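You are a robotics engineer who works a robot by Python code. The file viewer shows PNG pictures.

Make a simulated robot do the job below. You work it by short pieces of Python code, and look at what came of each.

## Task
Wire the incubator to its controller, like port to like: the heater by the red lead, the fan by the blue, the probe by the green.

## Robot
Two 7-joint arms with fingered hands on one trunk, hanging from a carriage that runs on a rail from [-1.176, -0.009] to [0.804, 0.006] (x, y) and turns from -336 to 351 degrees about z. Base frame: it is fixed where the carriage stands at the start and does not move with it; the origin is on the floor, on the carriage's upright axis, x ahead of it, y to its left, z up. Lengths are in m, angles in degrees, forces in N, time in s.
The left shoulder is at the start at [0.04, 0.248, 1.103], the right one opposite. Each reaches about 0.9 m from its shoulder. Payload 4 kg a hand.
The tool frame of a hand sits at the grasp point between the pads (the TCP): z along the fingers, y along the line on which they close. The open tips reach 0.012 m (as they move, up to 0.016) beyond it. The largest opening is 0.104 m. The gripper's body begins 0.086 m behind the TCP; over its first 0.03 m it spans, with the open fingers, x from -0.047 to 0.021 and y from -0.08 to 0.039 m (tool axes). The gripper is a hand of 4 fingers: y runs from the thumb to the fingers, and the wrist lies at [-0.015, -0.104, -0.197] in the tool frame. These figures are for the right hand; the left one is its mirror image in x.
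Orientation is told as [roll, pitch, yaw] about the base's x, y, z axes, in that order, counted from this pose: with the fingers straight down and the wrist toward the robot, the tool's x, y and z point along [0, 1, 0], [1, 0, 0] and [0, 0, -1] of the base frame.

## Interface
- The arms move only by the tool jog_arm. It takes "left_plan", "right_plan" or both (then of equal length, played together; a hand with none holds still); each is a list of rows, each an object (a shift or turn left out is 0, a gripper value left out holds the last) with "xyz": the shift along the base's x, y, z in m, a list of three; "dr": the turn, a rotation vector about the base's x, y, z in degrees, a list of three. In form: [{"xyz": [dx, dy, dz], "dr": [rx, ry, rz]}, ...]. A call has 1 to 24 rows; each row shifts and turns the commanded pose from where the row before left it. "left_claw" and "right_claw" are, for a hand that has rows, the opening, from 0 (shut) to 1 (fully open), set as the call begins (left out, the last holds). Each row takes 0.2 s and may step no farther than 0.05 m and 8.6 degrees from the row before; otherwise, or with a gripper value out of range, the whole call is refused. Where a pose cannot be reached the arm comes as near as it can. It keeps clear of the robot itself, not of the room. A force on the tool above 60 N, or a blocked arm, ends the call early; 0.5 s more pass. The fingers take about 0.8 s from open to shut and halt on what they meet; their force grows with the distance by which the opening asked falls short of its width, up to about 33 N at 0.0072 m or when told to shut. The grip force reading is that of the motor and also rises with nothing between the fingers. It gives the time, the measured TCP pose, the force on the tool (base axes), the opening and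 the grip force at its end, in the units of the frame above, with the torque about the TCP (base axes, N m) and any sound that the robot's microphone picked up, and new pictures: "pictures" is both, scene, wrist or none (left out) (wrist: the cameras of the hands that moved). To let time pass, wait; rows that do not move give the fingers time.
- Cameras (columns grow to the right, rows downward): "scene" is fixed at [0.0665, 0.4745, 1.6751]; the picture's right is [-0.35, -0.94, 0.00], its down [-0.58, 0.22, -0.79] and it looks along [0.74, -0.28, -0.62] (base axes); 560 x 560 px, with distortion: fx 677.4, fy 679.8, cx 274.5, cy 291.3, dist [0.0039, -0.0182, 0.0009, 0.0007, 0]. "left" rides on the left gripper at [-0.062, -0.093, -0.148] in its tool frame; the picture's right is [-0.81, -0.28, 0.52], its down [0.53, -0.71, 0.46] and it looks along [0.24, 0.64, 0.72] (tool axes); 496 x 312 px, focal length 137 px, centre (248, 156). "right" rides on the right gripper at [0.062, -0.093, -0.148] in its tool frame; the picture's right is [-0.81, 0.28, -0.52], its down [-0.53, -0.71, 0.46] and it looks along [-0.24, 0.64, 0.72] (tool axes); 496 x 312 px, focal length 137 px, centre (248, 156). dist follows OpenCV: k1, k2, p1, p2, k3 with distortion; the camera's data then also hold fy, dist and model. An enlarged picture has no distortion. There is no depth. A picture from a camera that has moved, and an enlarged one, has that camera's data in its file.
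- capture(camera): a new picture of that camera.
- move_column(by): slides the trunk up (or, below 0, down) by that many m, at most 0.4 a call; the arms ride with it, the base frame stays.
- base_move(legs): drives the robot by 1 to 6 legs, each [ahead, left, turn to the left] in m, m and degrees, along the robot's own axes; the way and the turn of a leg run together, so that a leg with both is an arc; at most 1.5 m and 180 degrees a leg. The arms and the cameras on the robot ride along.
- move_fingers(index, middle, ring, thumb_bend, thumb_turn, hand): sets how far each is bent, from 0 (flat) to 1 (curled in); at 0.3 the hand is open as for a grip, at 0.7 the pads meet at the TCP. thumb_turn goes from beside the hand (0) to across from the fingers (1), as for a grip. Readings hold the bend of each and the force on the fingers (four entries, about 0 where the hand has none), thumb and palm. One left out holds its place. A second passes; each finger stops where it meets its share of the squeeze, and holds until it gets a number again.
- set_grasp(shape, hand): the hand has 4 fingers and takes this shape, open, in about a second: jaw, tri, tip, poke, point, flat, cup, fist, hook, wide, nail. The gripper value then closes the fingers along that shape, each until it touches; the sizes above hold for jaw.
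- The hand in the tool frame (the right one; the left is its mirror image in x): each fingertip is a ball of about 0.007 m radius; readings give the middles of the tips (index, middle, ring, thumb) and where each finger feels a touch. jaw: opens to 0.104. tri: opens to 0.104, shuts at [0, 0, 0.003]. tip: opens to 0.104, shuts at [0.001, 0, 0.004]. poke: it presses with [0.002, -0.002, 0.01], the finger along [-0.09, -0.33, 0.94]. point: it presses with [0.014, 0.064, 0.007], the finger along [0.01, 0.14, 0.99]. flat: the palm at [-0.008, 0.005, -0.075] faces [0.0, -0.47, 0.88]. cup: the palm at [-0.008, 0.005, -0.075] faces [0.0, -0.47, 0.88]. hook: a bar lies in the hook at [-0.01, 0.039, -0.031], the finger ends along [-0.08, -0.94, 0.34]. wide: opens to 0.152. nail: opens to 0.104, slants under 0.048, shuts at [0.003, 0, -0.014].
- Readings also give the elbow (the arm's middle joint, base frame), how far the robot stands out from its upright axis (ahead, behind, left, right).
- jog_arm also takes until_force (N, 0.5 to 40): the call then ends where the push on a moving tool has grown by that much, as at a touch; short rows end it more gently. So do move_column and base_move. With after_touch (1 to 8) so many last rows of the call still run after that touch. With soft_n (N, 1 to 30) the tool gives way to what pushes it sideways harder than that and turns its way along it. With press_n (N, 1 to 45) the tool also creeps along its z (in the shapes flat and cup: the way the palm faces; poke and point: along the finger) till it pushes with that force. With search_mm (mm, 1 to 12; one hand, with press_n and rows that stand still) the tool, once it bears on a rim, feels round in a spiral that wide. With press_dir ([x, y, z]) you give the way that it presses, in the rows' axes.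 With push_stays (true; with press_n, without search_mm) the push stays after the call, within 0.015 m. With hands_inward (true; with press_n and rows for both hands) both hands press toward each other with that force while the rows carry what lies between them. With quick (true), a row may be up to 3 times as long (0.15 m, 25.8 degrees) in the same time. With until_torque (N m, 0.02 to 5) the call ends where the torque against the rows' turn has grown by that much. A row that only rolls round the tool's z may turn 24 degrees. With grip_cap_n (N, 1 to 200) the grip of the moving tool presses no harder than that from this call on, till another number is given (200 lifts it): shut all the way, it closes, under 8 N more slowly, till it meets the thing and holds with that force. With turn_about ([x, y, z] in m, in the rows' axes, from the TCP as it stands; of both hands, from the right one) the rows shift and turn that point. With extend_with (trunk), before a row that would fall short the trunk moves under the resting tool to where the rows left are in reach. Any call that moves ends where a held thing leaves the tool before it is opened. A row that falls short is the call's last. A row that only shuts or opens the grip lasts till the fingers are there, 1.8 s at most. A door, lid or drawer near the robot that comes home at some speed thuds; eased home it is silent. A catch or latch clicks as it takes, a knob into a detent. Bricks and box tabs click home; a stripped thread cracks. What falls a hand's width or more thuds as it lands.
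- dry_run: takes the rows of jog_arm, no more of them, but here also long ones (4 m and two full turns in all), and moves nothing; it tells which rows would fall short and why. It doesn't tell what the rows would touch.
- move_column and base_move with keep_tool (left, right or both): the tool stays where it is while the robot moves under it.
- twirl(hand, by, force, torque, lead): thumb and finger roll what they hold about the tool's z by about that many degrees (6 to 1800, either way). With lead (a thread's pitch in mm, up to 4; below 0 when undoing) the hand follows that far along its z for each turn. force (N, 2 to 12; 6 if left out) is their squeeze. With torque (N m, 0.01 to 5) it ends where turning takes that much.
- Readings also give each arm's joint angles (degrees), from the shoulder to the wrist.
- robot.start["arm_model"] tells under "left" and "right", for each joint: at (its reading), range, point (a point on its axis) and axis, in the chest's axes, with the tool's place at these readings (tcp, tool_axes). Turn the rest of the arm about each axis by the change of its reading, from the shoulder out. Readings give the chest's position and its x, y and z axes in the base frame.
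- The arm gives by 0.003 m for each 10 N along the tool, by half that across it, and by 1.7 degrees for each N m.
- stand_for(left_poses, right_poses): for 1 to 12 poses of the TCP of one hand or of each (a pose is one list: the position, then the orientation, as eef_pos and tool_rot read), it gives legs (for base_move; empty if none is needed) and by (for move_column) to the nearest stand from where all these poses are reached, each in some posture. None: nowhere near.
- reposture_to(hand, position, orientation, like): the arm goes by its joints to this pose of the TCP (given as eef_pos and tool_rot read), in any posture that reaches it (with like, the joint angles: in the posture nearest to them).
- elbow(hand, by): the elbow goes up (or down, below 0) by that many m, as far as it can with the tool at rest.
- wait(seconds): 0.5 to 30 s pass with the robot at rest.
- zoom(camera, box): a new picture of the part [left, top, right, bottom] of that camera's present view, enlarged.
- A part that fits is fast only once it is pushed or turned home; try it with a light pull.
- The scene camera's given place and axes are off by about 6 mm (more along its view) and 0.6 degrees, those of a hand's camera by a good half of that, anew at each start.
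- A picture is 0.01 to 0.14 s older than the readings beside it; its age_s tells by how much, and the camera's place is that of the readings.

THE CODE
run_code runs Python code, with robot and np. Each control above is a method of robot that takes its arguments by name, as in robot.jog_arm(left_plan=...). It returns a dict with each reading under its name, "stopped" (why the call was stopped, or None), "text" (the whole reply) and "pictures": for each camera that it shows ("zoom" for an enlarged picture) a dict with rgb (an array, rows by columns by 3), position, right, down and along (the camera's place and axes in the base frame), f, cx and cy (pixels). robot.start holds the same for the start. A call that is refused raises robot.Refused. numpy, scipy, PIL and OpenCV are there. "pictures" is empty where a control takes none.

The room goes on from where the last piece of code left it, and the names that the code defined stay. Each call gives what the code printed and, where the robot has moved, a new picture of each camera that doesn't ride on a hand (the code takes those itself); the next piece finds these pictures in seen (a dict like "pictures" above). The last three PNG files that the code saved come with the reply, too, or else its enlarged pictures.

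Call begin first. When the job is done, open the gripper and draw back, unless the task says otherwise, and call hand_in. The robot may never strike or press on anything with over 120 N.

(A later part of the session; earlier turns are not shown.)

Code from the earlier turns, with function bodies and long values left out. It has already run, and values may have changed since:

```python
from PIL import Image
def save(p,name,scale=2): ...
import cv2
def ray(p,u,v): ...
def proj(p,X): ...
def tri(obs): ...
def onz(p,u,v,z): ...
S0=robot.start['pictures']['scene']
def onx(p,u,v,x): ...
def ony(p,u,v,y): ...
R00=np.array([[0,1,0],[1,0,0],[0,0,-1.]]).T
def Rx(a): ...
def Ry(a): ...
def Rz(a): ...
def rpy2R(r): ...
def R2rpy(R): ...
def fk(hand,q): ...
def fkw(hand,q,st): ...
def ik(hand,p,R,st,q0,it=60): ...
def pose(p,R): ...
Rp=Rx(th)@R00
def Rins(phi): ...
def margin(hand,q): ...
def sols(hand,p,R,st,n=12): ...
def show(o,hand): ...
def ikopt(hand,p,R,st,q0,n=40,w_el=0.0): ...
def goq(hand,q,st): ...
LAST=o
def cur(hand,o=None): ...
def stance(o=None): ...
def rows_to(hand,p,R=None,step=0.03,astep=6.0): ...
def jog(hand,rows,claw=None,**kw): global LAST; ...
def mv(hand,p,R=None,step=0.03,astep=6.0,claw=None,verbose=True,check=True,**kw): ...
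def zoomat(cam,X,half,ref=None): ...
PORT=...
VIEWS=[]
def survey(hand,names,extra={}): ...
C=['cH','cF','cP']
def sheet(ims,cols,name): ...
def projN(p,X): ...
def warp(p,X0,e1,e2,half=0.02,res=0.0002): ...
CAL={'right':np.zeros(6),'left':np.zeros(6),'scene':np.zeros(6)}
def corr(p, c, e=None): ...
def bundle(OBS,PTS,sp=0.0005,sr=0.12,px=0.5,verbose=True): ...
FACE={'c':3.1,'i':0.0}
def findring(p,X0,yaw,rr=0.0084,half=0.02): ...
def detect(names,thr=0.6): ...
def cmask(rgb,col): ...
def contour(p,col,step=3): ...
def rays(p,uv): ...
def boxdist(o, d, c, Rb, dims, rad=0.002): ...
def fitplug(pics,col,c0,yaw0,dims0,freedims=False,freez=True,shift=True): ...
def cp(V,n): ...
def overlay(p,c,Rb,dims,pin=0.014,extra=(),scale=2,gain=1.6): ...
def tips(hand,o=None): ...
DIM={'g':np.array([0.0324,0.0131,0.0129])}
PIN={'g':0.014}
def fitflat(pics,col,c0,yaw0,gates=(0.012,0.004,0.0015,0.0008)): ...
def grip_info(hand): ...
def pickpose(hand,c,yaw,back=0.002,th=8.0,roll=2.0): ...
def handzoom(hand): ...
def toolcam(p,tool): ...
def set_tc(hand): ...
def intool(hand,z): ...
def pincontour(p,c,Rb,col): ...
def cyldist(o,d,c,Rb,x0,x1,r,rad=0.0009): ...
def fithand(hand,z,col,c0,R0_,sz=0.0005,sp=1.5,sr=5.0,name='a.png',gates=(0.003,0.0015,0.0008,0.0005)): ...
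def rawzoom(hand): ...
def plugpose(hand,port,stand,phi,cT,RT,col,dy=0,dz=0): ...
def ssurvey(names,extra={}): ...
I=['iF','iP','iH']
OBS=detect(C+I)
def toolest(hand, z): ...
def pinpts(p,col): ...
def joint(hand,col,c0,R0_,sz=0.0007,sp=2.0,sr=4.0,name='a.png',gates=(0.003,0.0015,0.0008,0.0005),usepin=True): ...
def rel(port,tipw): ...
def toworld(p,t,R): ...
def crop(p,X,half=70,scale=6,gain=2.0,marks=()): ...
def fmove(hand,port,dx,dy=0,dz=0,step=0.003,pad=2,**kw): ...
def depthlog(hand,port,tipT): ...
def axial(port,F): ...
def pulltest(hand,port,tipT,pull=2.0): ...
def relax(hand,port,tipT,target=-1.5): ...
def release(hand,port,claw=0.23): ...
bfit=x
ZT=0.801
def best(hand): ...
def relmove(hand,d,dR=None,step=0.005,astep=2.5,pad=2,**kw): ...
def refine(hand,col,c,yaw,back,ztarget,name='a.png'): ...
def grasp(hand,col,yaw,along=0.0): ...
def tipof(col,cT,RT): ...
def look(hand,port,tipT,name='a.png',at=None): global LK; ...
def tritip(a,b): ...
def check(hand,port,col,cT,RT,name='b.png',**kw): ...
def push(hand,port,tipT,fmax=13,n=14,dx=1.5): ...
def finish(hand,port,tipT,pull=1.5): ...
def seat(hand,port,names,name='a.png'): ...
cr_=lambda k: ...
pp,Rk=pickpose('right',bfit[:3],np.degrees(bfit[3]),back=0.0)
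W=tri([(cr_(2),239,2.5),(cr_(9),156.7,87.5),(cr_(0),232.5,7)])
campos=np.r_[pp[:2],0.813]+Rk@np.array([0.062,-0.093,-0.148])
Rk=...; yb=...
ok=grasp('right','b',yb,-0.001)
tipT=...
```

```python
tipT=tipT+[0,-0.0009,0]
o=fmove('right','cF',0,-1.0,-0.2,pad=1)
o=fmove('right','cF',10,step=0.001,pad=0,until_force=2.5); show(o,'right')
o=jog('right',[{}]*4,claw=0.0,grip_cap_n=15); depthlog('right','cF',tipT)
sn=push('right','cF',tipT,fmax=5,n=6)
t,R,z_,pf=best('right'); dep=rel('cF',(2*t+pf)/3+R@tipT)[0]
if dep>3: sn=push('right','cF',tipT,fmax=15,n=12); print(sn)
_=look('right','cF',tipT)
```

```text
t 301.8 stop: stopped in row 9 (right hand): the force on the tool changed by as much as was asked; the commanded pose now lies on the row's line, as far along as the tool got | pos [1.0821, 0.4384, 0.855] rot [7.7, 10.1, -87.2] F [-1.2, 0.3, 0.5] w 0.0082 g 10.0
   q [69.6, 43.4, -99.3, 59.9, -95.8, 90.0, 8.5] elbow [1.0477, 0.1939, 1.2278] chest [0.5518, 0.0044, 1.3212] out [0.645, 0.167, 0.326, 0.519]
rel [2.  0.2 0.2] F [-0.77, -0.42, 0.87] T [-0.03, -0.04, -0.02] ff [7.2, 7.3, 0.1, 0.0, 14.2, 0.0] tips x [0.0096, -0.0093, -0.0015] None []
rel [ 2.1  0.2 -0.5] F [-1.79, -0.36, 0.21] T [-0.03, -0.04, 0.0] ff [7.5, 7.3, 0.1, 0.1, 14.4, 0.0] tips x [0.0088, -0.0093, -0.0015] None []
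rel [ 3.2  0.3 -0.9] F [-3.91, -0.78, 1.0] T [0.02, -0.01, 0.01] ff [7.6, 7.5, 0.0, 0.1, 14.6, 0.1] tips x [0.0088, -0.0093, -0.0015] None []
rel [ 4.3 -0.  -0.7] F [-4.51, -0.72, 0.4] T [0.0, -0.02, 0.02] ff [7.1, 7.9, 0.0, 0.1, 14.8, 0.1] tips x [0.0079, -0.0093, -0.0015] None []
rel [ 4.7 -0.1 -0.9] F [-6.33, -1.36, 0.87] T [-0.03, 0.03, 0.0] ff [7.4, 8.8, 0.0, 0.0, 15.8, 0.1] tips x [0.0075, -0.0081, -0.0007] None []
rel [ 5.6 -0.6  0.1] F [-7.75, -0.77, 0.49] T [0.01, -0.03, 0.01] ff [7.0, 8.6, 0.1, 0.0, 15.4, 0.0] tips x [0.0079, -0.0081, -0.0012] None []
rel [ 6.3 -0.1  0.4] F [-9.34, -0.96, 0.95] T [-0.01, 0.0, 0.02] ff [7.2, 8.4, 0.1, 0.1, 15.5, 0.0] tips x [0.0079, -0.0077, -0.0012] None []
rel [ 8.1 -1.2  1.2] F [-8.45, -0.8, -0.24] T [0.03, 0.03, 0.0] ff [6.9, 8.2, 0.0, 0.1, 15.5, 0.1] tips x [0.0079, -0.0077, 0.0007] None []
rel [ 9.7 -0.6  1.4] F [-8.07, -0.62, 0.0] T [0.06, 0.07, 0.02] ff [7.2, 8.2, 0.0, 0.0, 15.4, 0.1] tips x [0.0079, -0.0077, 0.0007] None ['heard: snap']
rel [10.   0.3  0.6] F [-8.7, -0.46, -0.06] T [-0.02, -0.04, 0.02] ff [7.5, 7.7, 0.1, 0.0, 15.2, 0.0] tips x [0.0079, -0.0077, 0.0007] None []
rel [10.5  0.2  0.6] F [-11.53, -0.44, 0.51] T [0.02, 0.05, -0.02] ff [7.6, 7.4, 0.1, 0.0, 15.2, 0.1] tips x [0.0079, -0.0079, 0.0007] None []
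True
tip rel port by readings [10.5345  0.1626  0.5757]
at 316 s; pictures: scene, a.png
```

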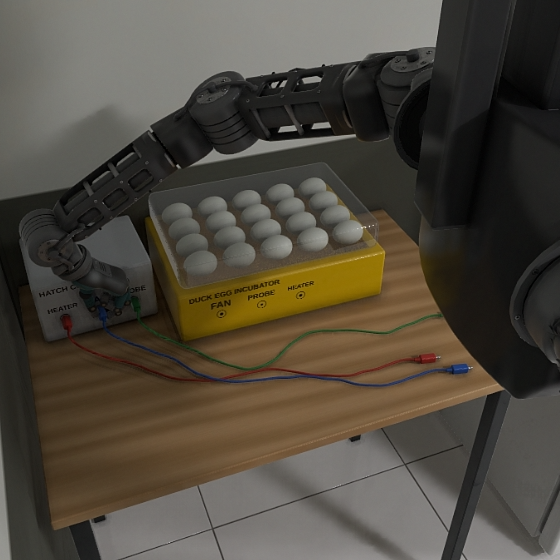

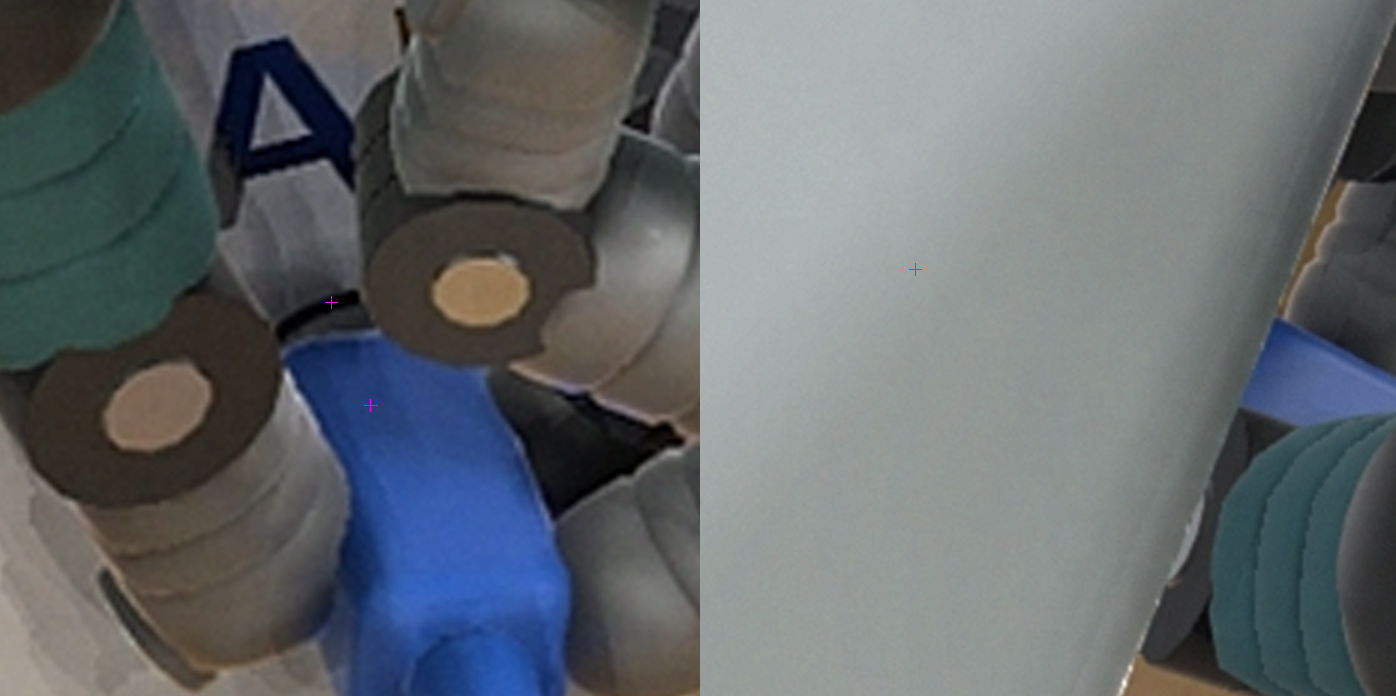

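```python
finish('right','cF',tipT)
o=release('right','cF',claw=0.21)
if not o['stopped']:
    p,R=cur('right'); o=mv('right',p+[-0.05,-0.005,0.02],step=0.012); o=mv('right',[0.99,0.42,0.90],Rins(20),step=0.015); V=seat('right','cF',C)
    Image.fromarray(np.hstack([crop(cp(V,n),PORT[n]-[0.012,0,0],half=110,scale=2,gain=1.5)[0] for n in C])).save('a.png')
```

```text
rel [10.3  0.1  0.8] F [-7.23, 0.36, -0.48] T [-0.01, -0.01, 0.09] ff [7.4, 6.6, 0.0, 0.0, 14.9, 0.1] tips x [0.0079, -0.01, 0.0007] None []
rel [10.3 -0.4  1.3] F [-3.86, 1.4, -1.27] T [0.0, 0.0, 0.04] ff [7.3, 5.9, 0.1, 0.1, 14.4, 0.1] tips x [0.0081, -0.0103, 0.0007] None []
rel [10.4 -0.4  1.9] F [-1.82, 1.17, -2.13] T [-0.01, 0.04, 0.06] ff [7.2, 6.1, 0.0, 0.0, 14.3, 0.0] tips x [0.0081, -0.0103, 0.0007] None []
rel [10.1  0.2  1.5] F [-0.91, 0.1, -0.31] T [0.02, -0.02, 0.03] ff [7.1, 6.3, 0.0, 0.0, 13.8, 0.0] tips x [0.0081, -0.0103, 0.0007] None []
rel [ 9.9 -0.   1.2] F [1.65, 1.53, -0.32] T [0.0, -0.02, 0.02] ff [6.9, 6.1, 0.0, 0.1, 14.3, 0.0] tips x [0.0081, -0.0103, 0.0007] None []
-- press again
rel [10.6 -0.3  0.7] F [-1.36, 0.77, 0.34] T [0.02, -0.03, -0.01] ff [7.3, 6.7, 0.1, 0.1, 14.7, 0.0] tips x [0.0081, -0.0103, -0.0009] None []
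rel [10.  -0.   0.7] F [-4.07, -0.39, 1.04] T [-0.01, -0.01, 0.0] ff [7.8, 7.2, 0.0, 0.0, 14.8, 0.0] tips x [0.0081, -0.0103, -0.0017] None []
rel [10.8  0.4  0.4] F [-7.29, -1.69, 2.19] T [-0.02, 0.03, -0.04] ff [8.2, 7.5, 0.0, 0.0, 15.0, 0.0] tips x [0.0081, -0.008, -0.0009] None []
-- relax
rel [10.  -0.2  1.1] F [-4.11, -0.31, -0.62] T [0.0, 0.01, -0.04] ff [7.8, 7.0, 0.0, 0.1, 14.6, 0.0] tips x [0.0081, -0.008, -0.0009] None []
rel [9.2 0.2 1.5] F [-1.69, 0.76, -1.79] T [0.0, 0.01, -0.01] ff [7.5, 6.6, 0.0, 0.0, 14.1, 0.0] tips x [0.0081, -0.008, 0.0001] None []
t 332.0 stop: None | pos [1.0911, 0.4393, 0.8568] rot [8.0, 10.2, -87.0] F [0.2, 0.2, 0.1] w 0.0206 g 0.0
   q [69.6, 43.8, -99.2, 59.3, -96.2, 89.8, 7.6] elbow [1.0452, 0.1888, 1.2275] chest [0.5506, 0.0035, 1.3223] out [0.645, 0.167, 0.326, 0.52]
  ff [0.0, 0.0, 0.1, 0.0, 0.0, 0.0] tips [[0.0088, 0.0187, 0.0035], [-0.0088, 0.0179, 0.0033], [-0.0003, -0.0193, 0.0018]] touch None
t 334.0 stop: None | pos [1.086, 0.4327, 0.8867] rot [8.0, 10.2, -87.0] F [-0.5, 0.1, -0.2] w 0.0206 g 0.1
   q [72.2, 47.7, -98.7, 66.6, -96.2, 92.7, 10.4] elbow [1.0586, 0.1783, 1.2431] chest [0.5506, 0.0035, 1.3223] out [0.639, 0.167, 0.326, 0.537]
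t 335.5 stop: None | pos [1.0368, 0.4274, 0.9055] rot [8.1, 10.2, -87.0] F [0.7, -1.2, -0.4] w 0.0204 g 0.1
   q [73.4, 48.7, -97.8, 76.3, -95.6, 95.5, 18.8] elbow [1.0631, 0.1765, 1.25] chest [0.5519, 0.0047, 1.3209] out [0.627, 0.167, 0.326, 0.542]
t 336.8 stop: None | pos [0.9906, 0.4203, 0.901] rot [14.7, 19.9, -89.9] F [-0.2, 0.0, 0.1] w 0.0204 g 0.1
   q [72.2, 51.0, -98.2, 91.0, -103.0, 89.7, 39.4] elbow [1.0715, 0.1636, 1.2479] chest [0.5519, 0.0048, 1.3209] out [0.574, 0.167, 0.326, 0.554]
at 337 s; pictures: scene, a.png
```

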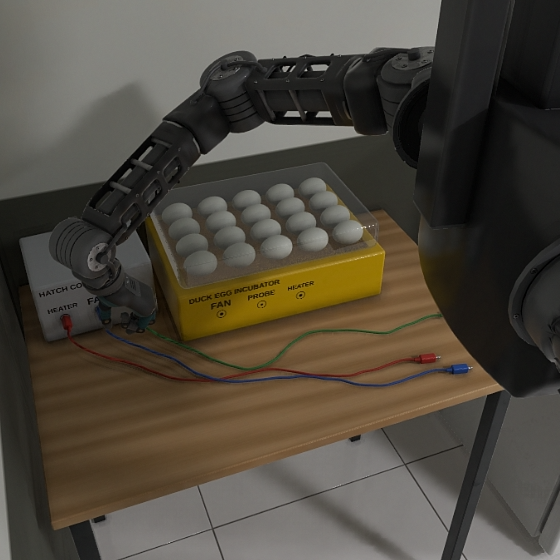

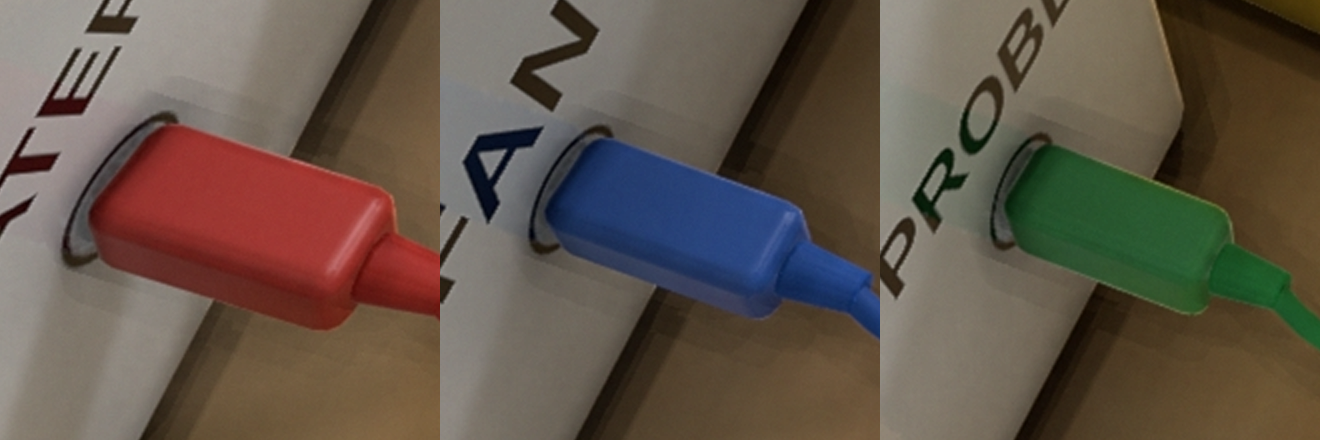

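```python
o=mv('right',[0.90,0.40,0.95],Rz(-45)@Rp); o=mv('right',[0.87,0.39,0.99],Rp)
Sn=corr(robot.capture(camera='scene')['pictures']['scene'],CAL['scene'])
PR={'r':onz(Sn,428,358,0.8075),'b':onz(Sn,460,369.5,0.8075),'g':onz(corr(S0,CAL['scene']),452,314,0.8075)}; print(PR)
Lp=Ry(-2)@Rx(-8)@R00
def Lins(phi): return Rx(-phi)@Rz(90)@Rx(-8)@R00
LP=[(PORT['iF']+[-0.02,0,0.006],Lins(28)),(PORT['iP']+[-0.02,0,0.006],Lins(28)),(PORT['iH']+[-0.02,0,0.006],Lins(28)),(PR['g'],Lp),(PR['r'],Lp),(PR['b'],Lp)]
for st in [(0.42,-45,1.322),(0.45,-60,1.322),(0.38,-55,1.322),(0.42,-30,1.322),(0.35,-40,1.322)]:
    print(st); q=np.array([70,50,-100,80,-105,80,25.])
    for p,R in LP:
        q,ok=ikopt('left',p,R,st,q)
        print('  ',np.round(p,2),ok,np.round(q),round(margin('left',q)),fkw('left',q,st)[2][3])
```

```text
t 339.2 stop: None | pos [0.9016, 0.3998, 0.9487] rot [15.3, 0.3, -45.0] F [-0.7, -0.1, 0.0] w 0.0204 g 0.0
   q [86.5, 37.8, -114.8, 103.3, -104.3, 103.7, 18.0] elbow [1.0278, 0.2308, 1.2917] chest [0.552, 0.0045, 1.3207] out [0.547, 0.167, 0.326, 0.503]
t 341.1 stop: None | pos [0.8677, 0.3916, 0.9911] rot [15.1, -0.3, -0.3] F [-0.2, 0.9, -0.6] w 0.0204 g 0.1
   q [96.6, 43.9, -122.8, 126.3, -125.7, 98.0, -8.1] elbow [1.055, 0.204, 1.3328] chest [0.5519, 0.0047, 1.3211] out [0.463, 0.167, 0.326, 0.533]
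{'r': array([ 0.811 , -0.0989,  0.8075]), 'b': array([ 0.7653, -0.1376,  0.8075]), 'g': array([ 0.9029, -0.2069,  0.8075])}
(0.42, -45, 1.322)
   [0.99 0.23 0.86] True [   5.  106.  -65.  115. -118.   37.   -6.] 29 [0.8552 0.3712 1.3848]
   [0.99 0.15 0.86] True [  -1.   98.  -49.  116. -120.   50.   -2.] 28 [0.8679 0.3654 1.3428]
   [0.99 0.07 0.86] True [  33.   85.  -73.  115. -122.   65.   -0.] 29 [0.8783 0.3492 1.2778]
   [ 0.9  -0.21  0.81] True [  73.   33. -124.  100. -153.   75.  -35.] 11 [0.9242 0.0717 1.2232]
   [ 0.81 -0.1   0.81] True [  72.   37. -135.  120. -163.   88.  -19.] 1 [0.9279 0.0993 1.2165]
   [ 0.77 -0.14  0.81] True [  73.   24. -135.  117. -154.   91.  -13.] 10 [0.9048 0.0258 1.2139]
(0.45, -60, 1.322)
   [0.99 0.23 0.86] True [  34.  117. -111.  121. -137.   26.   11.] 23 [0.9082 0.3106 1.4167]
   [0.99 0.15 0.86] True [  21.  111.  -92.  125. -135.   34.   19.] 19 [0.9402 0.2781 1.4044]
   [0.99 0.07 0.86] True [   9.  105.  -70.  126. -128.   44.   22.] 18 [0.9643 0.2515 1.3772]
   [ 0.9  -0.21  0.81] True [  69.   49. -123.  112. -158.   83.  -25.] 6 [0.9874 0.0244 1.2218]
   [ 0.81 -0.1   0.81] True [  67.   44. -138.  127. -164.   96.   -5.] 0 [0.9774 0.0101 1.2044]
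   [ 0.77 -0.14  0.81] True [  71.   29. -139.  123. -151.   97.    3.] 8 [ 0.9398 -0.0716  1.2029]
(0.38, -55, 1.322)
   [0.99 0.23 0.86] True [   3.  111.  -76.  110. -112.   22.   -5.] 34 [0.8641 0.2901 1.4127]
   [0.99 0.15 0.86] True [   3.  107.  -65.  113. -114.   35.   -0.] 31 [0.8722 0.2877 1.3912]
   [0.99 0.07 0.86] True [  -3.   99.  -48.  113. -114.   48.    2.] 31 [0.8843 0.2801 1.3503]
   [ 0.9  -0.21  0.81] True [  70.   50. -120.  104. -157.   74.  -36.] 7 [0.9156 0.0719 1.2278]
   [ 0.81 -0.1   0.81] True [  79.   46. -145.  123. -163.   83.  -11.] 1 [0.9187 0.0521 1.2516]
   [ 0.77 -0.14  0.81] True [  69.   42. -132.  121. -161.   91.  -15.] 3 [0.9027 0.0343 1.2114]
(0.42, -30, 1.322)
   [0.99 0.23 0.86] True [  33.   85.  -70.  108. -120.   61.  -22.] 36 [0.7729 0.4565 1.2801]
   [0.99 0.15 0.86] True [  49.   75.  -83.  108. -122.   68.  -14.] 36 [0.8063 0.4204 1.251 ]
   [0.99 0.07 0.86] True [  61.   64.  -94.  104. -120.   72.   -7.] 40 [0.8454 0.365  1.2367]
   [ 0.9  -0.21  0.81] True [  74.   15. -124.   87. -149.   69.  -44.] 15 [0.8711 0.0999 1.2168]
   [ 0.81 -0.1   0.81] True [  74.   23. -133.  112. -159.   82.  -28.] 5 [0.8837 0.1461 1.2197]
   [ 0.77 -0.14  0.81] True [  74.   12. -133.  109. -153.   86.  -23.] 11 [0.8651 0.086  1.2143]
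(0.35, -40, 1.322)
   [0.99 0.23 0.86] True [   3.   94.  -47.  100. -109.   50.  -26.] 44 [0.7654 0.4027 1.3217]
   [0.99 0.15 0.86] True [  34.   84.  -70.  101. -115.   62.  -20.] 43 [0.779  0.3842 1.2768]
   [0.99 0.07 0.86] True [  50.   74.  -83.   98. -116.   68.  -14.] 46 [0.807  0.34   1.2503]
   [ 0.9  -0.21  0.81] True [  72.   31. -119.   88. -152.   66.  -47.] 12 [0.8432 0.1043 1.2198]
   [ 0.81 -0.1   0.81] True [  72.   42. -128.  113. -164.   78.  -33.] 0 [0.851  0.1673 1.224 ]
   [ 0.77 -0.14  0.81] True [  73.   31. -130.  111. -158.   83.  -27.] 6 [0.8427 0.1054 1.2178]
at 341 s; pictures: scene
```

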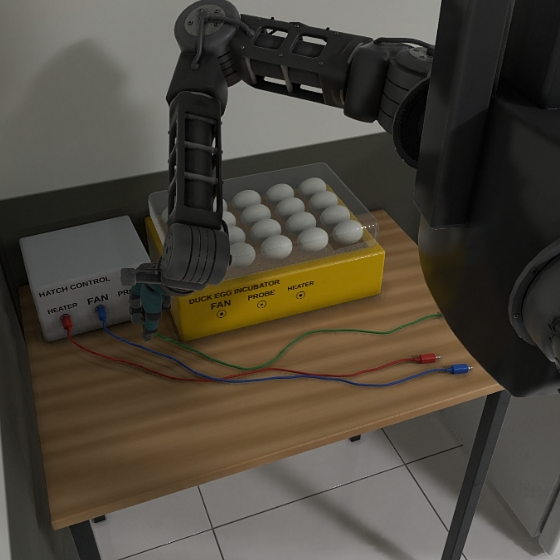

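```python
def segdist(a,b,c,d):
    s=np.linspace(0,1,40)[:,None]; P=a+(b-a)*s; Q=c+(d-c)*s
    return np.min(np.linalg.norm(P[:,None]-Q[None],axis=2))
cam=np.array(S0['position']); res=[]
for xc in (0.3,0.4,0.5):
  for h in (0,-15,-30,-45):
    for zc in (1.25,1.32,1.42):
        st=(xc,h,zc); q=np.array([70,50,-100,80,-105,80,25.]); ms=[];vis=[];ey=[];good=True
        for k,(p,R) in enumerate(LP):
            q,ok=ikopt('left',p,R,st,q,n=15); good&=ok; ms.append(round(margin('left',q))); pts=fkw('left',q,st)[2]; ey.append(pts[3][1])
            if k<3: vis.append(min(segdist(cam,p,pts[1],pts[3]),segdist(cam,p,pts[3],pts[5])))
        if good: res.append((min(ms),st,ms,np.round(vis,2),round(max(ey),2)))
for r_ in sorted(res,key=lambda r:-r[0])[:16]: print(r_)
```

```text
(16, (0.5, -15, 1.25), [23, 25, 30, 21, 16, 18], array([0.06, 0.06, 0.04]), np.float64(0.51))
(14, (0.3, -15, 1.25), [42, 41, 40, 25, 14, 16], array([0.02, 0.02, 0.02]), np.float64(0.41))
(12, (0.4, -15, 1.25), [40, 38, 37, 21, 12, 17], array([0.01, 0.02, 0.01]), np.float64(0.47))
(11, (0.4, 0, 1.25), [40, 39, 38, 11, 13, 14], array([0.02, 0.02, 0.03]), np.float64(0.45))
(11, (0.5, 0, 1.25), [36, 36, 35, 11, 13, 12], array([0.03, 0.02, 0.01]), np.float64(0.5))
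(10, (0.5, -30, 1.25), [14, 14, 18, 21, 10, 14], array([0.12, 0.1 , 0.08]), np.float64(0.48))
(9, (0.3, -30, 1.25), [44, 41, 39, 21, 9, 12], array([0.01, 0.01, 0.01]), np.float64(0.43))
(9, (0.4, -30, 1.25), [32, 32, 36, 20, 9, 16], array([0.06, 0.05, 0.04]), np.float64(0.47))
(9, (0.5, -30, 1.32), [22, 22, 26, 15, 9, 12], array([0.14, 0.14, 0.14]), np.float64(0.47))
(8, (0.3, -15, 1.32), [49, 47, 44, 20, 8, 10], array([0.03, 0.03, 0.02]), np.float64(0.39))
(8, (0.5, -15, 1.32), [31, 33, 38, 14, 8, 10], array([0.11, 0.11, 0.1 ]), np.float64(0.49))
(6, (0.4, 0, 1.32), [46, 44, 40, 6, 7, 8], array([0.03, 0.03, 0.02]), np.float64(0.43))
(6, (0.4, -15, 1.32), [46, 44, 42, 17, 6, 10], array([0.06, 0.06, 0.05]), np.float64(0.45))
(6, (0.5, -45, 1.25), [8, 6, 8, 20, 6, 10], array([0.14, 0.14, 0.13]), np.float64(0.4))
(6, (0.5, -45, 1.32), [17, 15, 17, 13, 6, 9], array([0.14, 0.14, 0.15]), np.float64(0.39))
(5, (0.4, -30, 1.32), [39, 40, 43, 15, 5, 11], array([0.11, 0.1 , 0.09]), np.float64(0.45))
at 341 s; pictures: none, as the robot has not moved
```

```python
def drive(dx,turn=0):
    global LAST
    h=np.radians(stance()[1]-0.44); legs=[]
    if dx: legs.append([float(dx*np.cos(h)),float(-dx*np.sin(h)),0])
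    if turn: legs.append([0,0,float(turn)])
    LAST=robot.base_move(legs=legs); print(LAST['stopped'],stance(),LAST['left_eef_pos'],LAST['right_eef_pos']); return LAST
o=drive(-0.41)
if not o['stopped']: o=drive(0,-79)
if not o['stopped']:
    st=stance(); p,R=cur('right')
    rows=rows_to('right',[st[0]+0.24,-0.46,0.86],Rz(-30)@R); print(robot.dry_run(right_plan=rows)['text'])
```

```text
None (0.1447, np.float64(79.38562414328257), 1.3223) [-0.0389, 0.3813, 0.7403] [0.4569, 0.3882, 0.9905]
None (0.1447, np.float64(2.7396643028491274), 1.3223) [0.4719, 0.2668, 0.7406] [0.5937, -0.2129, 0.9908]
every row is in reach
right fingertips at the last pose, as now bent (base frame): [[0.389, -0.481, 0.858], [0.372, -0.476, 0.853], [0.35, -0.443, 0.906], [0.391, -0.443, 0.857]]
at 347 s; pictures: scene
```

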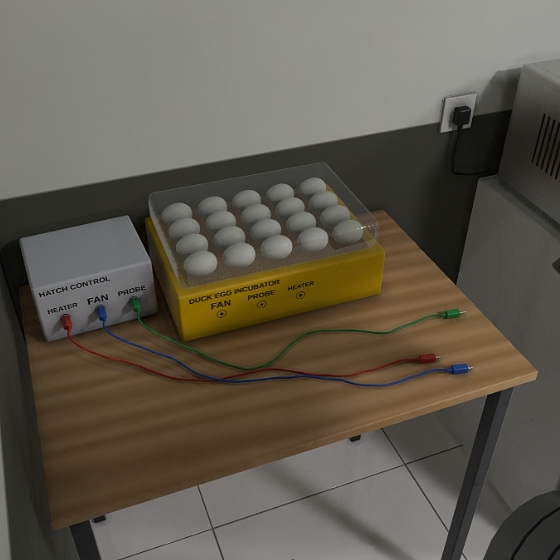

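```python
o=mv('right',[st[0]+0.24,-0.46,0.86],Rz(-30)@R)
o=drive(-0.12,-37.7)
stL=(0.48,-35,1.30); st=stance()
qh,ok=ik('left',np.array([0.85,-0.06,0.92]),Lp,stL,[80,35,-125,115,-140,90,-15]); print(ok,np.round(qh))
q0=np.array(LAST['left_joint angles'])
for s in np.linspace(0,1,11):
    p,R,pts,_=fkw('left',q0+(qh-q0)*s,st); print(round(s,1),p,pts[3],pts[5])
```

```text
t 350.3 stop: None | pos [0.3842, -0.4595, 0.8591] rot [15.1, -0.2, -106.4] F [0.3, 0.5, -0.2] w 0.0204 g 0.2
   q [71.3, 88.5, -133.0, 132.6, -157.8, 87.0, 4.9] elbow [0.2365, -0.5665, 1.2913] chest [0.1448, 0.0015, 1.3189] out [0.416, 0.167, 0.326, 0.642]
None (0.0252, np.float64(-34.381340228618726), 1.3195) [0.4469, 0.0152, 0.7399] [-0.0626, -0.5118, 0.8604]
True [  90.   37. -133.  140. -152.   94.  -26.]
0.0 [0.4473 0.0143 0.7398] [0.0943 0.2859 1.0285] [0.3705 0.086  0.9374]
0.1 [ 0.5183 -0.1353  0.8724] [0.1539 0.2588 1.0059] [ 0.3824 -0.01    0.9985]
0.2 [ 0.5017 -0.2574  1.037 ] [0.2149 0.2311 0.9977] [ 0.3682 -0.0798  1.0637]
0.3 [ 0.4011 -0.3286  1.1783] [0.275  0.205  1.0036] [ 0.3356 -0.123   1.119 ]
0.4 [ 0.2551 -0.3422  1.2486] [0.3321 0.1821 1.0223] [ 0.2956 -0.1425  1.156 ]
0.5 [ 0.1208 -0.3095  1.2309] [0.3843 0.1639 1.0525] [ 0.2589 -0.1434  1.1724]
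0.6 [ 0.0477 -0.252   1.145 ] [0.43   0.1517 1.0923] [ 0.2341 -0.1309  1.1714]
0.7 [ 0.0582 -0.1904  1.0352] [0.4677 0.1465 1.1396] [ 0.2257 -0.1096  1.1597]
0.8 [ 0.1422 -0.1373  0.9481] [0.4963 0.1487 1.1919] [ 0.234  -0.0826  1.1447]
0.9 [ 0.2674 -0.0951  0.914 ] [0.5151 0.1586 1.2465] [ 0.2554 -0.0518  1.1332]
1.0 [ 0.3959 -0.0595  0.9395] [0.5237 0.176  1.3006] [ 0.2842 -0.0183  1.129 ]
at 353 s; pictures: scene
```

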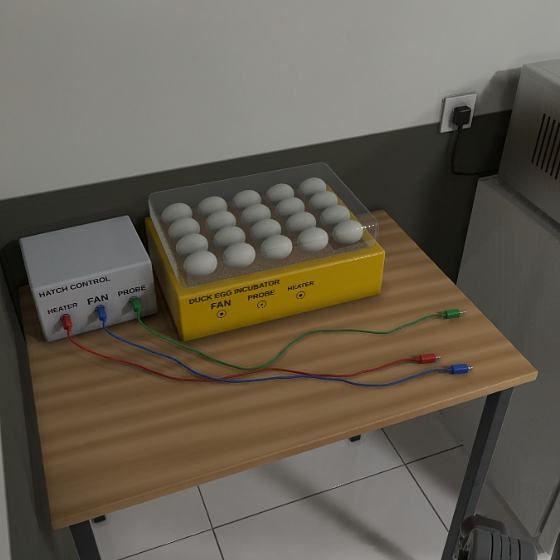

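```python
stL=(0.48,-35,1.34)
qh,ok=ik('left',np.array([0.88,-0.12,0.92]),Lp,stL,[80,30,-125,115,-140,90,-15]); print(ok,np.round(qh))
way=[q0,np.array([0,15,-20,100,-30,-35,0.]),np.array([40,30,-65,95,-85,35,-10.]),np.array([68,33,-105,105,-125,70,-20.]),qh]
for a,b in zip(way[:-1],way[1:]):
    for s in np.linspace(0,1,4):
        p,R,pts,_=fkw('left',a+(b-a)*s,st); print(round(s,1),p,pts[3],pts[5])
```

```text
True [  88.   29. -131.  125. -149.   87.  -28.]
0.0 [0.4473 0.0143 0.7398] [0.0943 0.2859 1.0285] [0.3705 0.086  0.9374]
0.3 [ 0.518  -0.0435  0.7738] [0.1498 0.2671 1.0086] [0.4054 0.0303 0.9526]
0.7 [ 0.5842 -0.0983  0.8258] [0.207  0.247  1.0002] [ 0.4371 -0.0194  0.9748]
1.0 [ 0.6418 -0.1486  0.8933] [0.2639 0.2271 1.0034] [ 0.4665 -0.0618  1.0019]
0.0 [ 0.6418 -0.1486  0.8933] [0.2639 0.2271 1.0034] [ 0.4665 -0.0618  1.0019]
0.3 [ 0.6003 -0.2965  1.0319] [0.3311 0.2061 1.0228] [ 0.4612 -0.1215  1.0408]
0.7 [ 0.4805 -0.378   1.0732] [0.3909 0.191  1.0567] [ 0.4564 -0.1557  1.0647]
1.0 [ 0.3997 -0.368   1.    ] [0.441  0.1838 1.102 ] [ 0.4638 -0.1674  1.0754]
0.0 [ 0.3997 -0.368   1.    ] [0.441  0.1838 1.102 ] [ 0.4638 -0.1674  1.0754]
0.3 [ 0.3479 -0.3314  0.9441] [0.4653 0.1711 1.1329] [ 0.431  -0.1766  1.0827]
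0.7 [ 0.3545 -0.2698  0.8869] [0.4858 0.1626 1.1672] [ 0.4078 -0.1704  1.0801]
1.0 [ 0.4102 -0.1999  0.8536] [0.5022 0.1585 1.2042] [ 0.3972 -0.1512  1.0716]
0.0 [ 0.4102 -0.1999  0.8536] [0.5022 0.1585 1.2042] [ 0.3972 -0.1512  1.0716]
0.3 [ 0.4086 -0.1738  0.8636] [0.5098 0.1475 1.23  ] [ 0.3623 -0.1353  1.0791]
0.7 [ 0.4153 -0.1464  0.8786] [0.5153 0.1386 1.2576] [ 0.3347 -0.1101  1.0842]
1.0 [ 0.4265 -0.1192  0.8996] [0.5186 0.1317 1.2867] [ 0.3148 -0.078   1.0891]
at 353 s; pictures: none, as the robot has not moved
```

```python
way[1]=np.array([-8,15,-20,115,-30,-42,0.])
for q in way[1:]:
    LAST=goq('left',q,stance()); show(LAST,'left')
    if LAST['stopped'] or np.abs(np.array(LAST['left_joint angles'])-q).max()>25: print('differs',q); break
```

```text
t 354.9 stop: None | pos [0.5865, -0.135, 0.9374] rot [43.6, -19.8, -66.8] F [-0.4, -1.0, -0.6] w 0.1019 g 0.0
   q [-8.0, 14.6, -19.9, 115.0, -30.1, -42.0, -0.5] elbow [0.2249, 0.2505, 1.0001] chest [0.0251, 0.0008, 1.3192] out [0.6, 0.094, 0.388, 0.642]
t 357.5 stop: None | pos [0.3993, -0.3681, 0.999] rot [97.0, 51.2, -177.6] F [0.6, -0.8, -0.2] w 0.1019 g 0.1
   q [40.7, 30.1, -66.0, 94.9, -84.7, 34.4, -9.9] elbow [0.4406, 0.1828, 1.1042] chest [0.025, 0.0005, 1.3194] out [0.56, 0.094, 0.465, 0.643]
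t 359.4 stop: None | pos [0.4103, -0.1996, 0.8537] rot [-9.3, 33.4, 38.0] F [-0.9, 0.1, -0.4] w 0.1019 g 0.1
   q [67.3, 33.1, -104.2, 105.1, -125.5, 70.8, -20.2] elbow [0.4988, 0.1585, 1.2008] chest [0.025, 0.0001, 1.3184] out [0.483, 0.094, 0.471, 0.643]
t 360.9 stop: None | pos [0.4261, -0.1196, 0.8988] rot [-7.9, -2.3, 0.6] F [0.5, -0.5, -0.1] w 0.1019 g 0.1
   q [87.5, 29.4, -130.5, 125.3, -148.5, 87.4, -28.3] elbow [0.5192, 0.1343, 1.2836] chest [0.0246, 0.0007, 1.3171] out [0.463, 0.094, 0.465, 0.643]
at 361 s; pictures: scene
```

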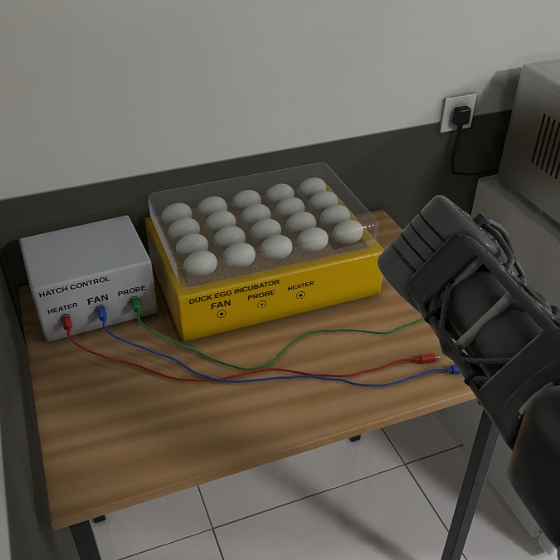

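```python
o=jog('left',[{}]*3,claw=0.3)
LAST=robot.move_column(by=0.025)
o=drive(0.455); show(o,'left')
PL={n+'R':PR[n] for n in 'rgb'}
PORT['iH']=np.array([1.0123,0.0714,0.8497])
V=survey('left',I,PL); save(V['ref'],'l.png')
```

```text
None (0.4838, np.float64(-33.95227076058772), 1.3425) [0.8854, -0.1122, 0.9234] [0.4015, -0.509, 0.8851]
t 366.6 stop: None | pos [0.8854, -0.1122, 0.9234] rot [-7.8, -2.3, 1.1] F [0.2, 0.7, -0.4] w 0.031 g 0.0
   q [87.2, 29.5, -130.2, 125.2, -148.6, 87.5, -28.6] elbow [0.98, 0.1416, 1.3071] chest [0.4838, 0.0038, 1.3425] out [0.446, 0.094, 0.465, 0.643]
at 367 s; pictures: scene, l.png
```

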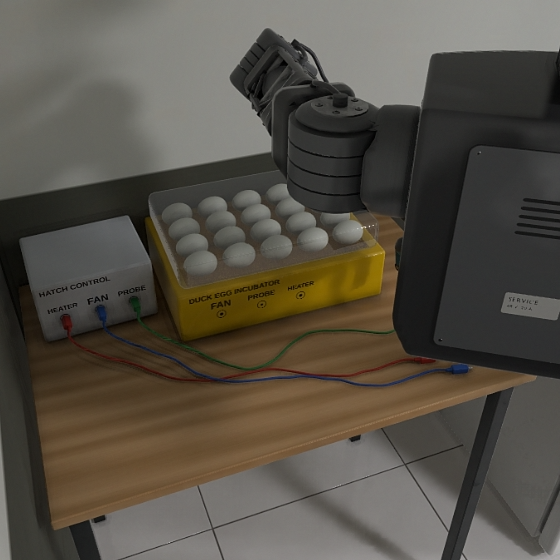

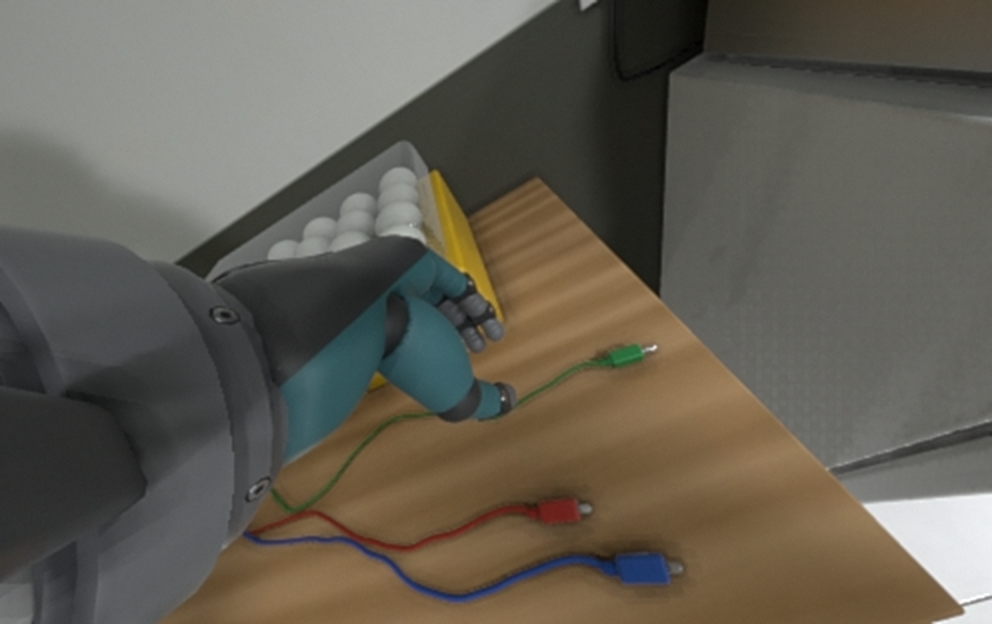

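```python
k0=len(VIEWS)-1
def Lins2(phi,th): return Rx(-phi)@Rz(90)@Rx(-th)@R00
for p,R in [([0.90,0.0,0.88],Rz(50)@Lp),([0.88,0.05,0.875],Lins2(20,15)),([0.88,0.14,0.88],Lins2(5,15)),([0.90,0.16,0.89],Lins2(42,15)),([0.93,0.12,0.89],Lins2(20,48)),([0.89,0.13,0.88],Rz(60)@Lp),([0.92,0.20,0.88],Rz(50)@Lp),([0.93,0.14,0.89],Ry(-20)@Rz(50)@Lp)]:
    try:
        o=mv('left',p,R); o=jog('left',[{}]*2); survey('left',I,PL)
    except RuntimeError as ex:
        print('ERR',str(ex)[:300])
        if LAST['stopped']: break
sheet([V['ref']['rgb'] for V in VIEWS[k0:]],3,'views.png')
```

```text
t 368.8 stop: None | pos [0.9025, -0.0007, 0.8793] rot [-8.3, -1.7, 49.9] F [-0.3, -0.6, -0.2] w 0.031 g 0.0
   q [73.3, 38.1, -122.5, 119.9, -134.0, 101.3, 2.7] elbow [0.9683, 0.1925, 1.2497] chest [0.4858, 0.004, 1.3421] out [0.39, 0.094, 0.506, 0.642]
t 371.4 stop: None | pos [0.8779, 0.0503, 0.876] rot [-14.6, 19.8, 89.9] F [0.3, 0.4, 0.0] w 0.031 g 0.2
   q [64.3, 57.2, -114.1, 129.6, -134.7, 88.3, 36.0] elbow [0.9429, 0.3032, 1.2444] chest [0.4858, 0.0039, 1.3421] out [0.357, 0.094, 0.579, 0.642]
t 373.1 stop: None | pos [0.8802, 0.1403, 0.8783] rot [-14.9, 5.3, 90.0] F [0.2, 0.9, 0.2] w 0.031 g 0.0
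   q [65.6, 62.3, -119.8, 130.7, -133.1, 97.1, 32.7] elbow [0.9357, 0.33, 1.2551] chest [0.4848, 0.004, 1.3418] out [0.337, 0.094, 0.597, 0.642]
t 375.5 stop: None | pos [0.8996, 0.1595, 0.894] rot [-15.1, 41.9, 90.4] F [0.2, 0.6, 0.4] w 0.031 g 0.0
   q [63.5, 98.0, -122.4, 138.5, -154.9, 49.6, 21.0] elbow [0.818, 0.4703, 1.3332] chest [0.4848, 0.004, 1.3418] out [0.289, 0.094, 0.646, 0.642]
t 378.4 stop: None | pos [0.9315, 0.119, 0.8878] rot [-47.8, 20.1, 90.0] F [-0.5, -0.2, 0.6] w 0.031 g 0.0
   q [69.0, 52.8, -134.1, 128.4, -156.5, 101.2, 68.8] elbow [0.954, 0.2861, 1.246] chest [0.4843, 0.0038, 1.344] out [0.333, 0.094, 0.571, 0.642]
t 381.4 stop: None | pos [0.8894, 0.131, 0.8798] rot [-8.0, -2.0, 59.9] F [1.1, -0.5, 0.8] w 0.031 g 0.0
   q [76.4, 55.2, -135.3, 131.1, -140.8, 97.3, 11.3] elbow [0.9577, 0.2913, 1.2777] chest [0.485, 0.0029, 1.3454] out [0.328, 0.094, 0.58, 0.642]
t 383.0 stop: None | pos [0.9193, 0.1995, 0.8793] rot [-8.0, -2.4, 50.0] F [-0.3, -0.2, -0.8] w 0.031 g 0.1
   q [70.6, 77.7, -132.7, 134.4, -162.6, 90.9, -10.9] elbow [0.8986, 0.3989, 1.2942] chest [0.4853, 0.0033, 1.3416] out [0.294, 0.094, 0.635, 0.643]
t 385.1 stop: None | pos [0.9301, 0.1421, 0.8912] rot [-23.8, -14.7, 52.3] F [0.9, -0.6, -1.1] w 0.031 g 0.1
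   q [69.8, 54.3, -138.1, 129.4, -164.0, 110.8, 13.7] elbow [0.9516, 0.2958, 1.2523] chest [0.4845, 0.0036, 1.3446] out [0.314, 0.094, 0.579, 0.642]
at 386 s; pictures: scene, views.png
```

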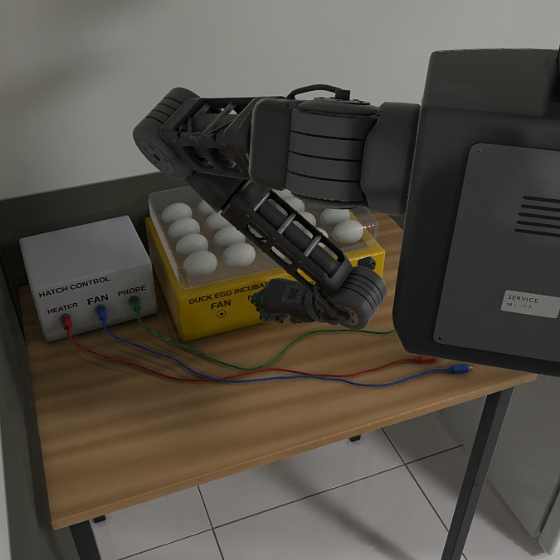

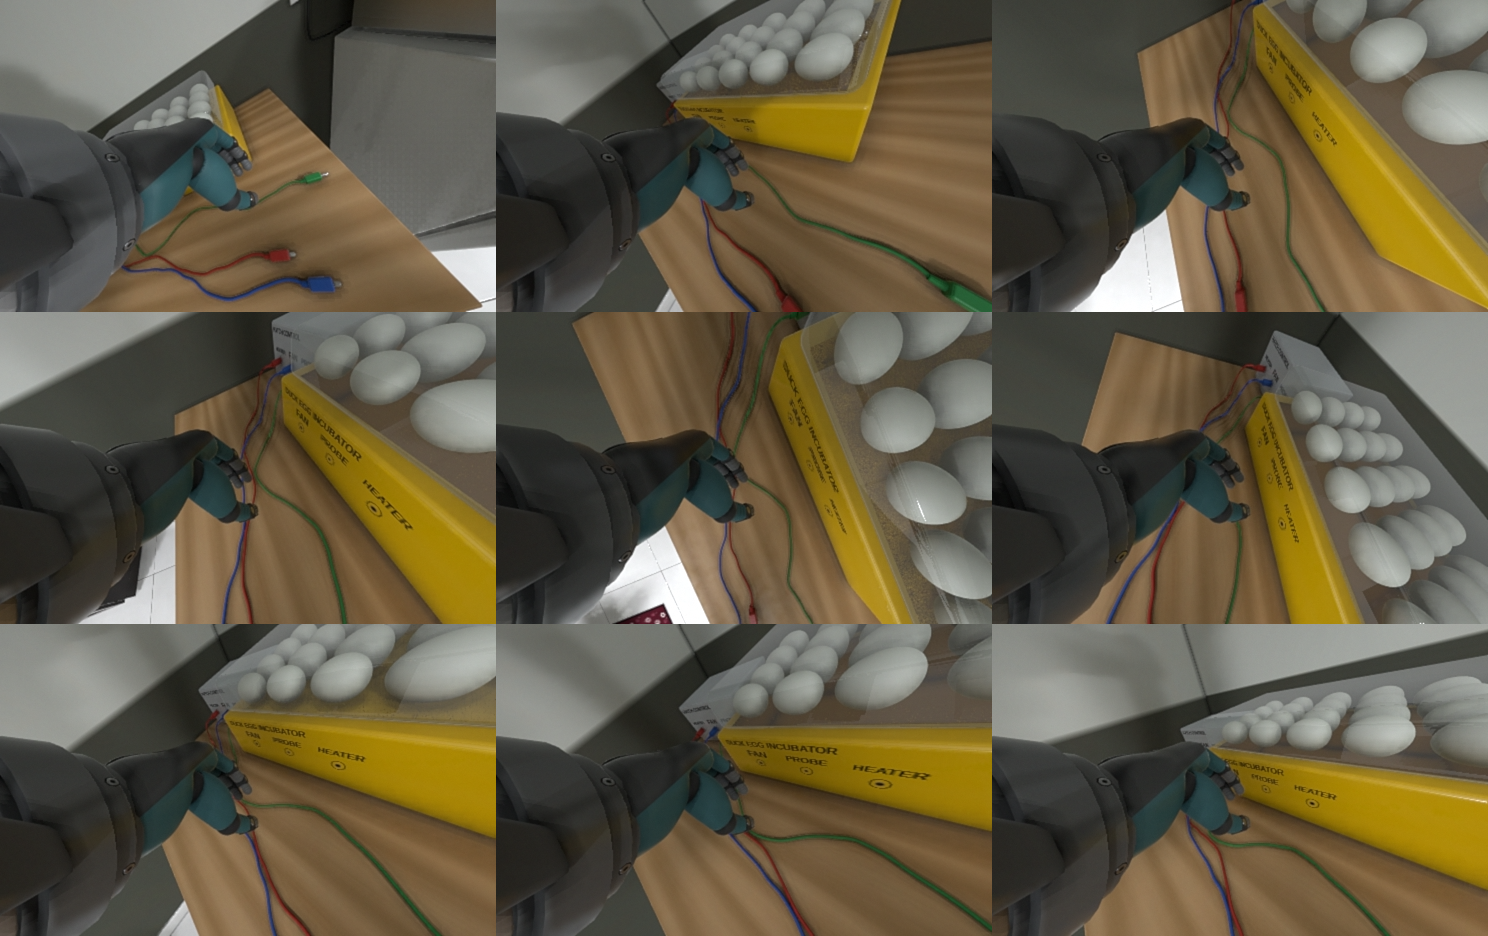

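```python
OBSc=[ob for ob in OBS if ob[1] in C]
for it in range(2):
    OBSi=[ob for ob in detect(I,0.62) if VIEWS[ob[0]]['hand']!='right']
    c,e,P=bundle(OBSc+OBSi,PORT,verbose=it==1); PORT.update(P); CAL.update(c)
FACE['i']=float(np.degrees(np.arctan2(-(PORT['iF'][0]-PORT['iH'][0]),PORT['iF'][1]-PORT['iH'][1]))); print(FACE)
set_tc('left')
lz=lambda k:corr(VIEWS[k]['ref'],CAL['left'])
print(k0,len(VIEWS))
ims=[]
for k in (k0+1,k0+6,k0+8):
    im=cv2.resize(np.clip(VIEWS[k]['ref']['rgb']*1.3,0,255).astype(np.uint8),None,fx=2,fy=2,interpolation=cv2.INTER_CUBIC)
    for zz,colr in ((0.91,(255,0,0)),(0.98,(0,255,0))):
        xx=1.0125 if zz<0.95 else 1.022
        for yy in np.arange(-0.1,0.301,0.02):
            if (np.array([xx,yy,zz])-lz(k)['position'])@lz(k)['along']>0.02:
                u,v=proj(lz(k),[xx,yy,zz])*2; cv2.circle(im,(int(u),int(v)),2,colr,-1)
    ims.append(im[:330,300:])
sheet(ims,2,'a.png')
```

```text
cost 56.83706201026557 n obs 116 max px res 0.3715148365535015
left mm [3.9904 2.5512 1.6896] +- [0.8598 0.778  0.7421] deg [0.3521 0.2651 0.0563] +- [0.1419 0.1495 0.146 ]
right mm [ 0.4401  2.4902 -1.2191] +- [0.761  0.6962 0.7127] deg [-0.0922  0.0488 -0.2305] +- [0.1164 0.1264 0.1216]
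scene mm [-0.0784  2.0505  0.0197] +- [5.1191 5.2636 2.4582] deg [-0.1067 -0.1646 -0.0135] +- [0.2292 0.2221 0.094 ]
cF [1.1074 0.4428 0.8492] +- [0.6979 0.4673 0.7312]
cH [1.1039 0.5078 0.8491] +- [0.6955 0.6126 0.7617]
cP [1.1108 0.3778 0.8492] +- [0.7343 0.3839 0.7324]
iF [1.0133 0.2305 0.8483] +- [0.6929 0.4117 0.68  ]
iH [1.0131 0.07   0.8484] +- [0.6992 0.4778 0.7116]
iP [1.0132 0.1502 0.8483] +- [0.6605 0.4319 0.6609]
view errs mm/deg [[-0.27, 0.23, -0.24, 0.01, 0.06, 0.05], [0.17, 0.09, 0.43, 0.02, -0.09, 0.03], [0.01, -0.44, -0.28, -0.02, 0.08, -0.13], [-0.29, 0.59, -0.02, 0.08, 0.02, 0.09], [0.88, -0.8, 0.77, -0.07, -0.15, -0.07], [-0.54, -0.71, 0.18, -0.06, 0.0, -0.02], [0.22, 0.3, -0.32, -0.01, 0.05, 0.04], [-0.31, 0.68, -0.47, 0.04, 0.09, 0.07], [0.34, -0.16, 0.21, 0.01, -0.03, -0.03], [-0.46, 0.38, -0.67, -0.02, 0.11, 0.08], [0.09, -0.21, 0.22, 0.01, -0.04, -0.03], [-0.0, 0.0, -0.0, 0.0, 0.0, 0.0], [-0.05, -0.16, -0.18, -0.01, 0.02, -0.02], [0.56, -0.12, 0.41, 0.05, -0.07, -0.06], [0.23, 0.62, 0.27, 0.04, -0.04, 0.05], [-0.54, 0.13, -0.27, 0.03, 0.06, -0.02], [0.27, -0.63, -0.1, -0.06, -0.0, -0.04], [-0.21, 0.46, -0.02, 0.02, 0.01, 0.04], [-0.4, 0.02, 0.03, 0.01, 0.01, -0.01], [0.29, -0.27, 0.05, -0.01, -0.02, -0.02]]
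{'c': 3.1, 'i': -0.044129617782828895}
left camera in tool [-0.062  -0.0935 -0.1484] sd [0.0009 0.0012 0.0006]
16 25
at 386 s; pictures: rings.png, a.png
```

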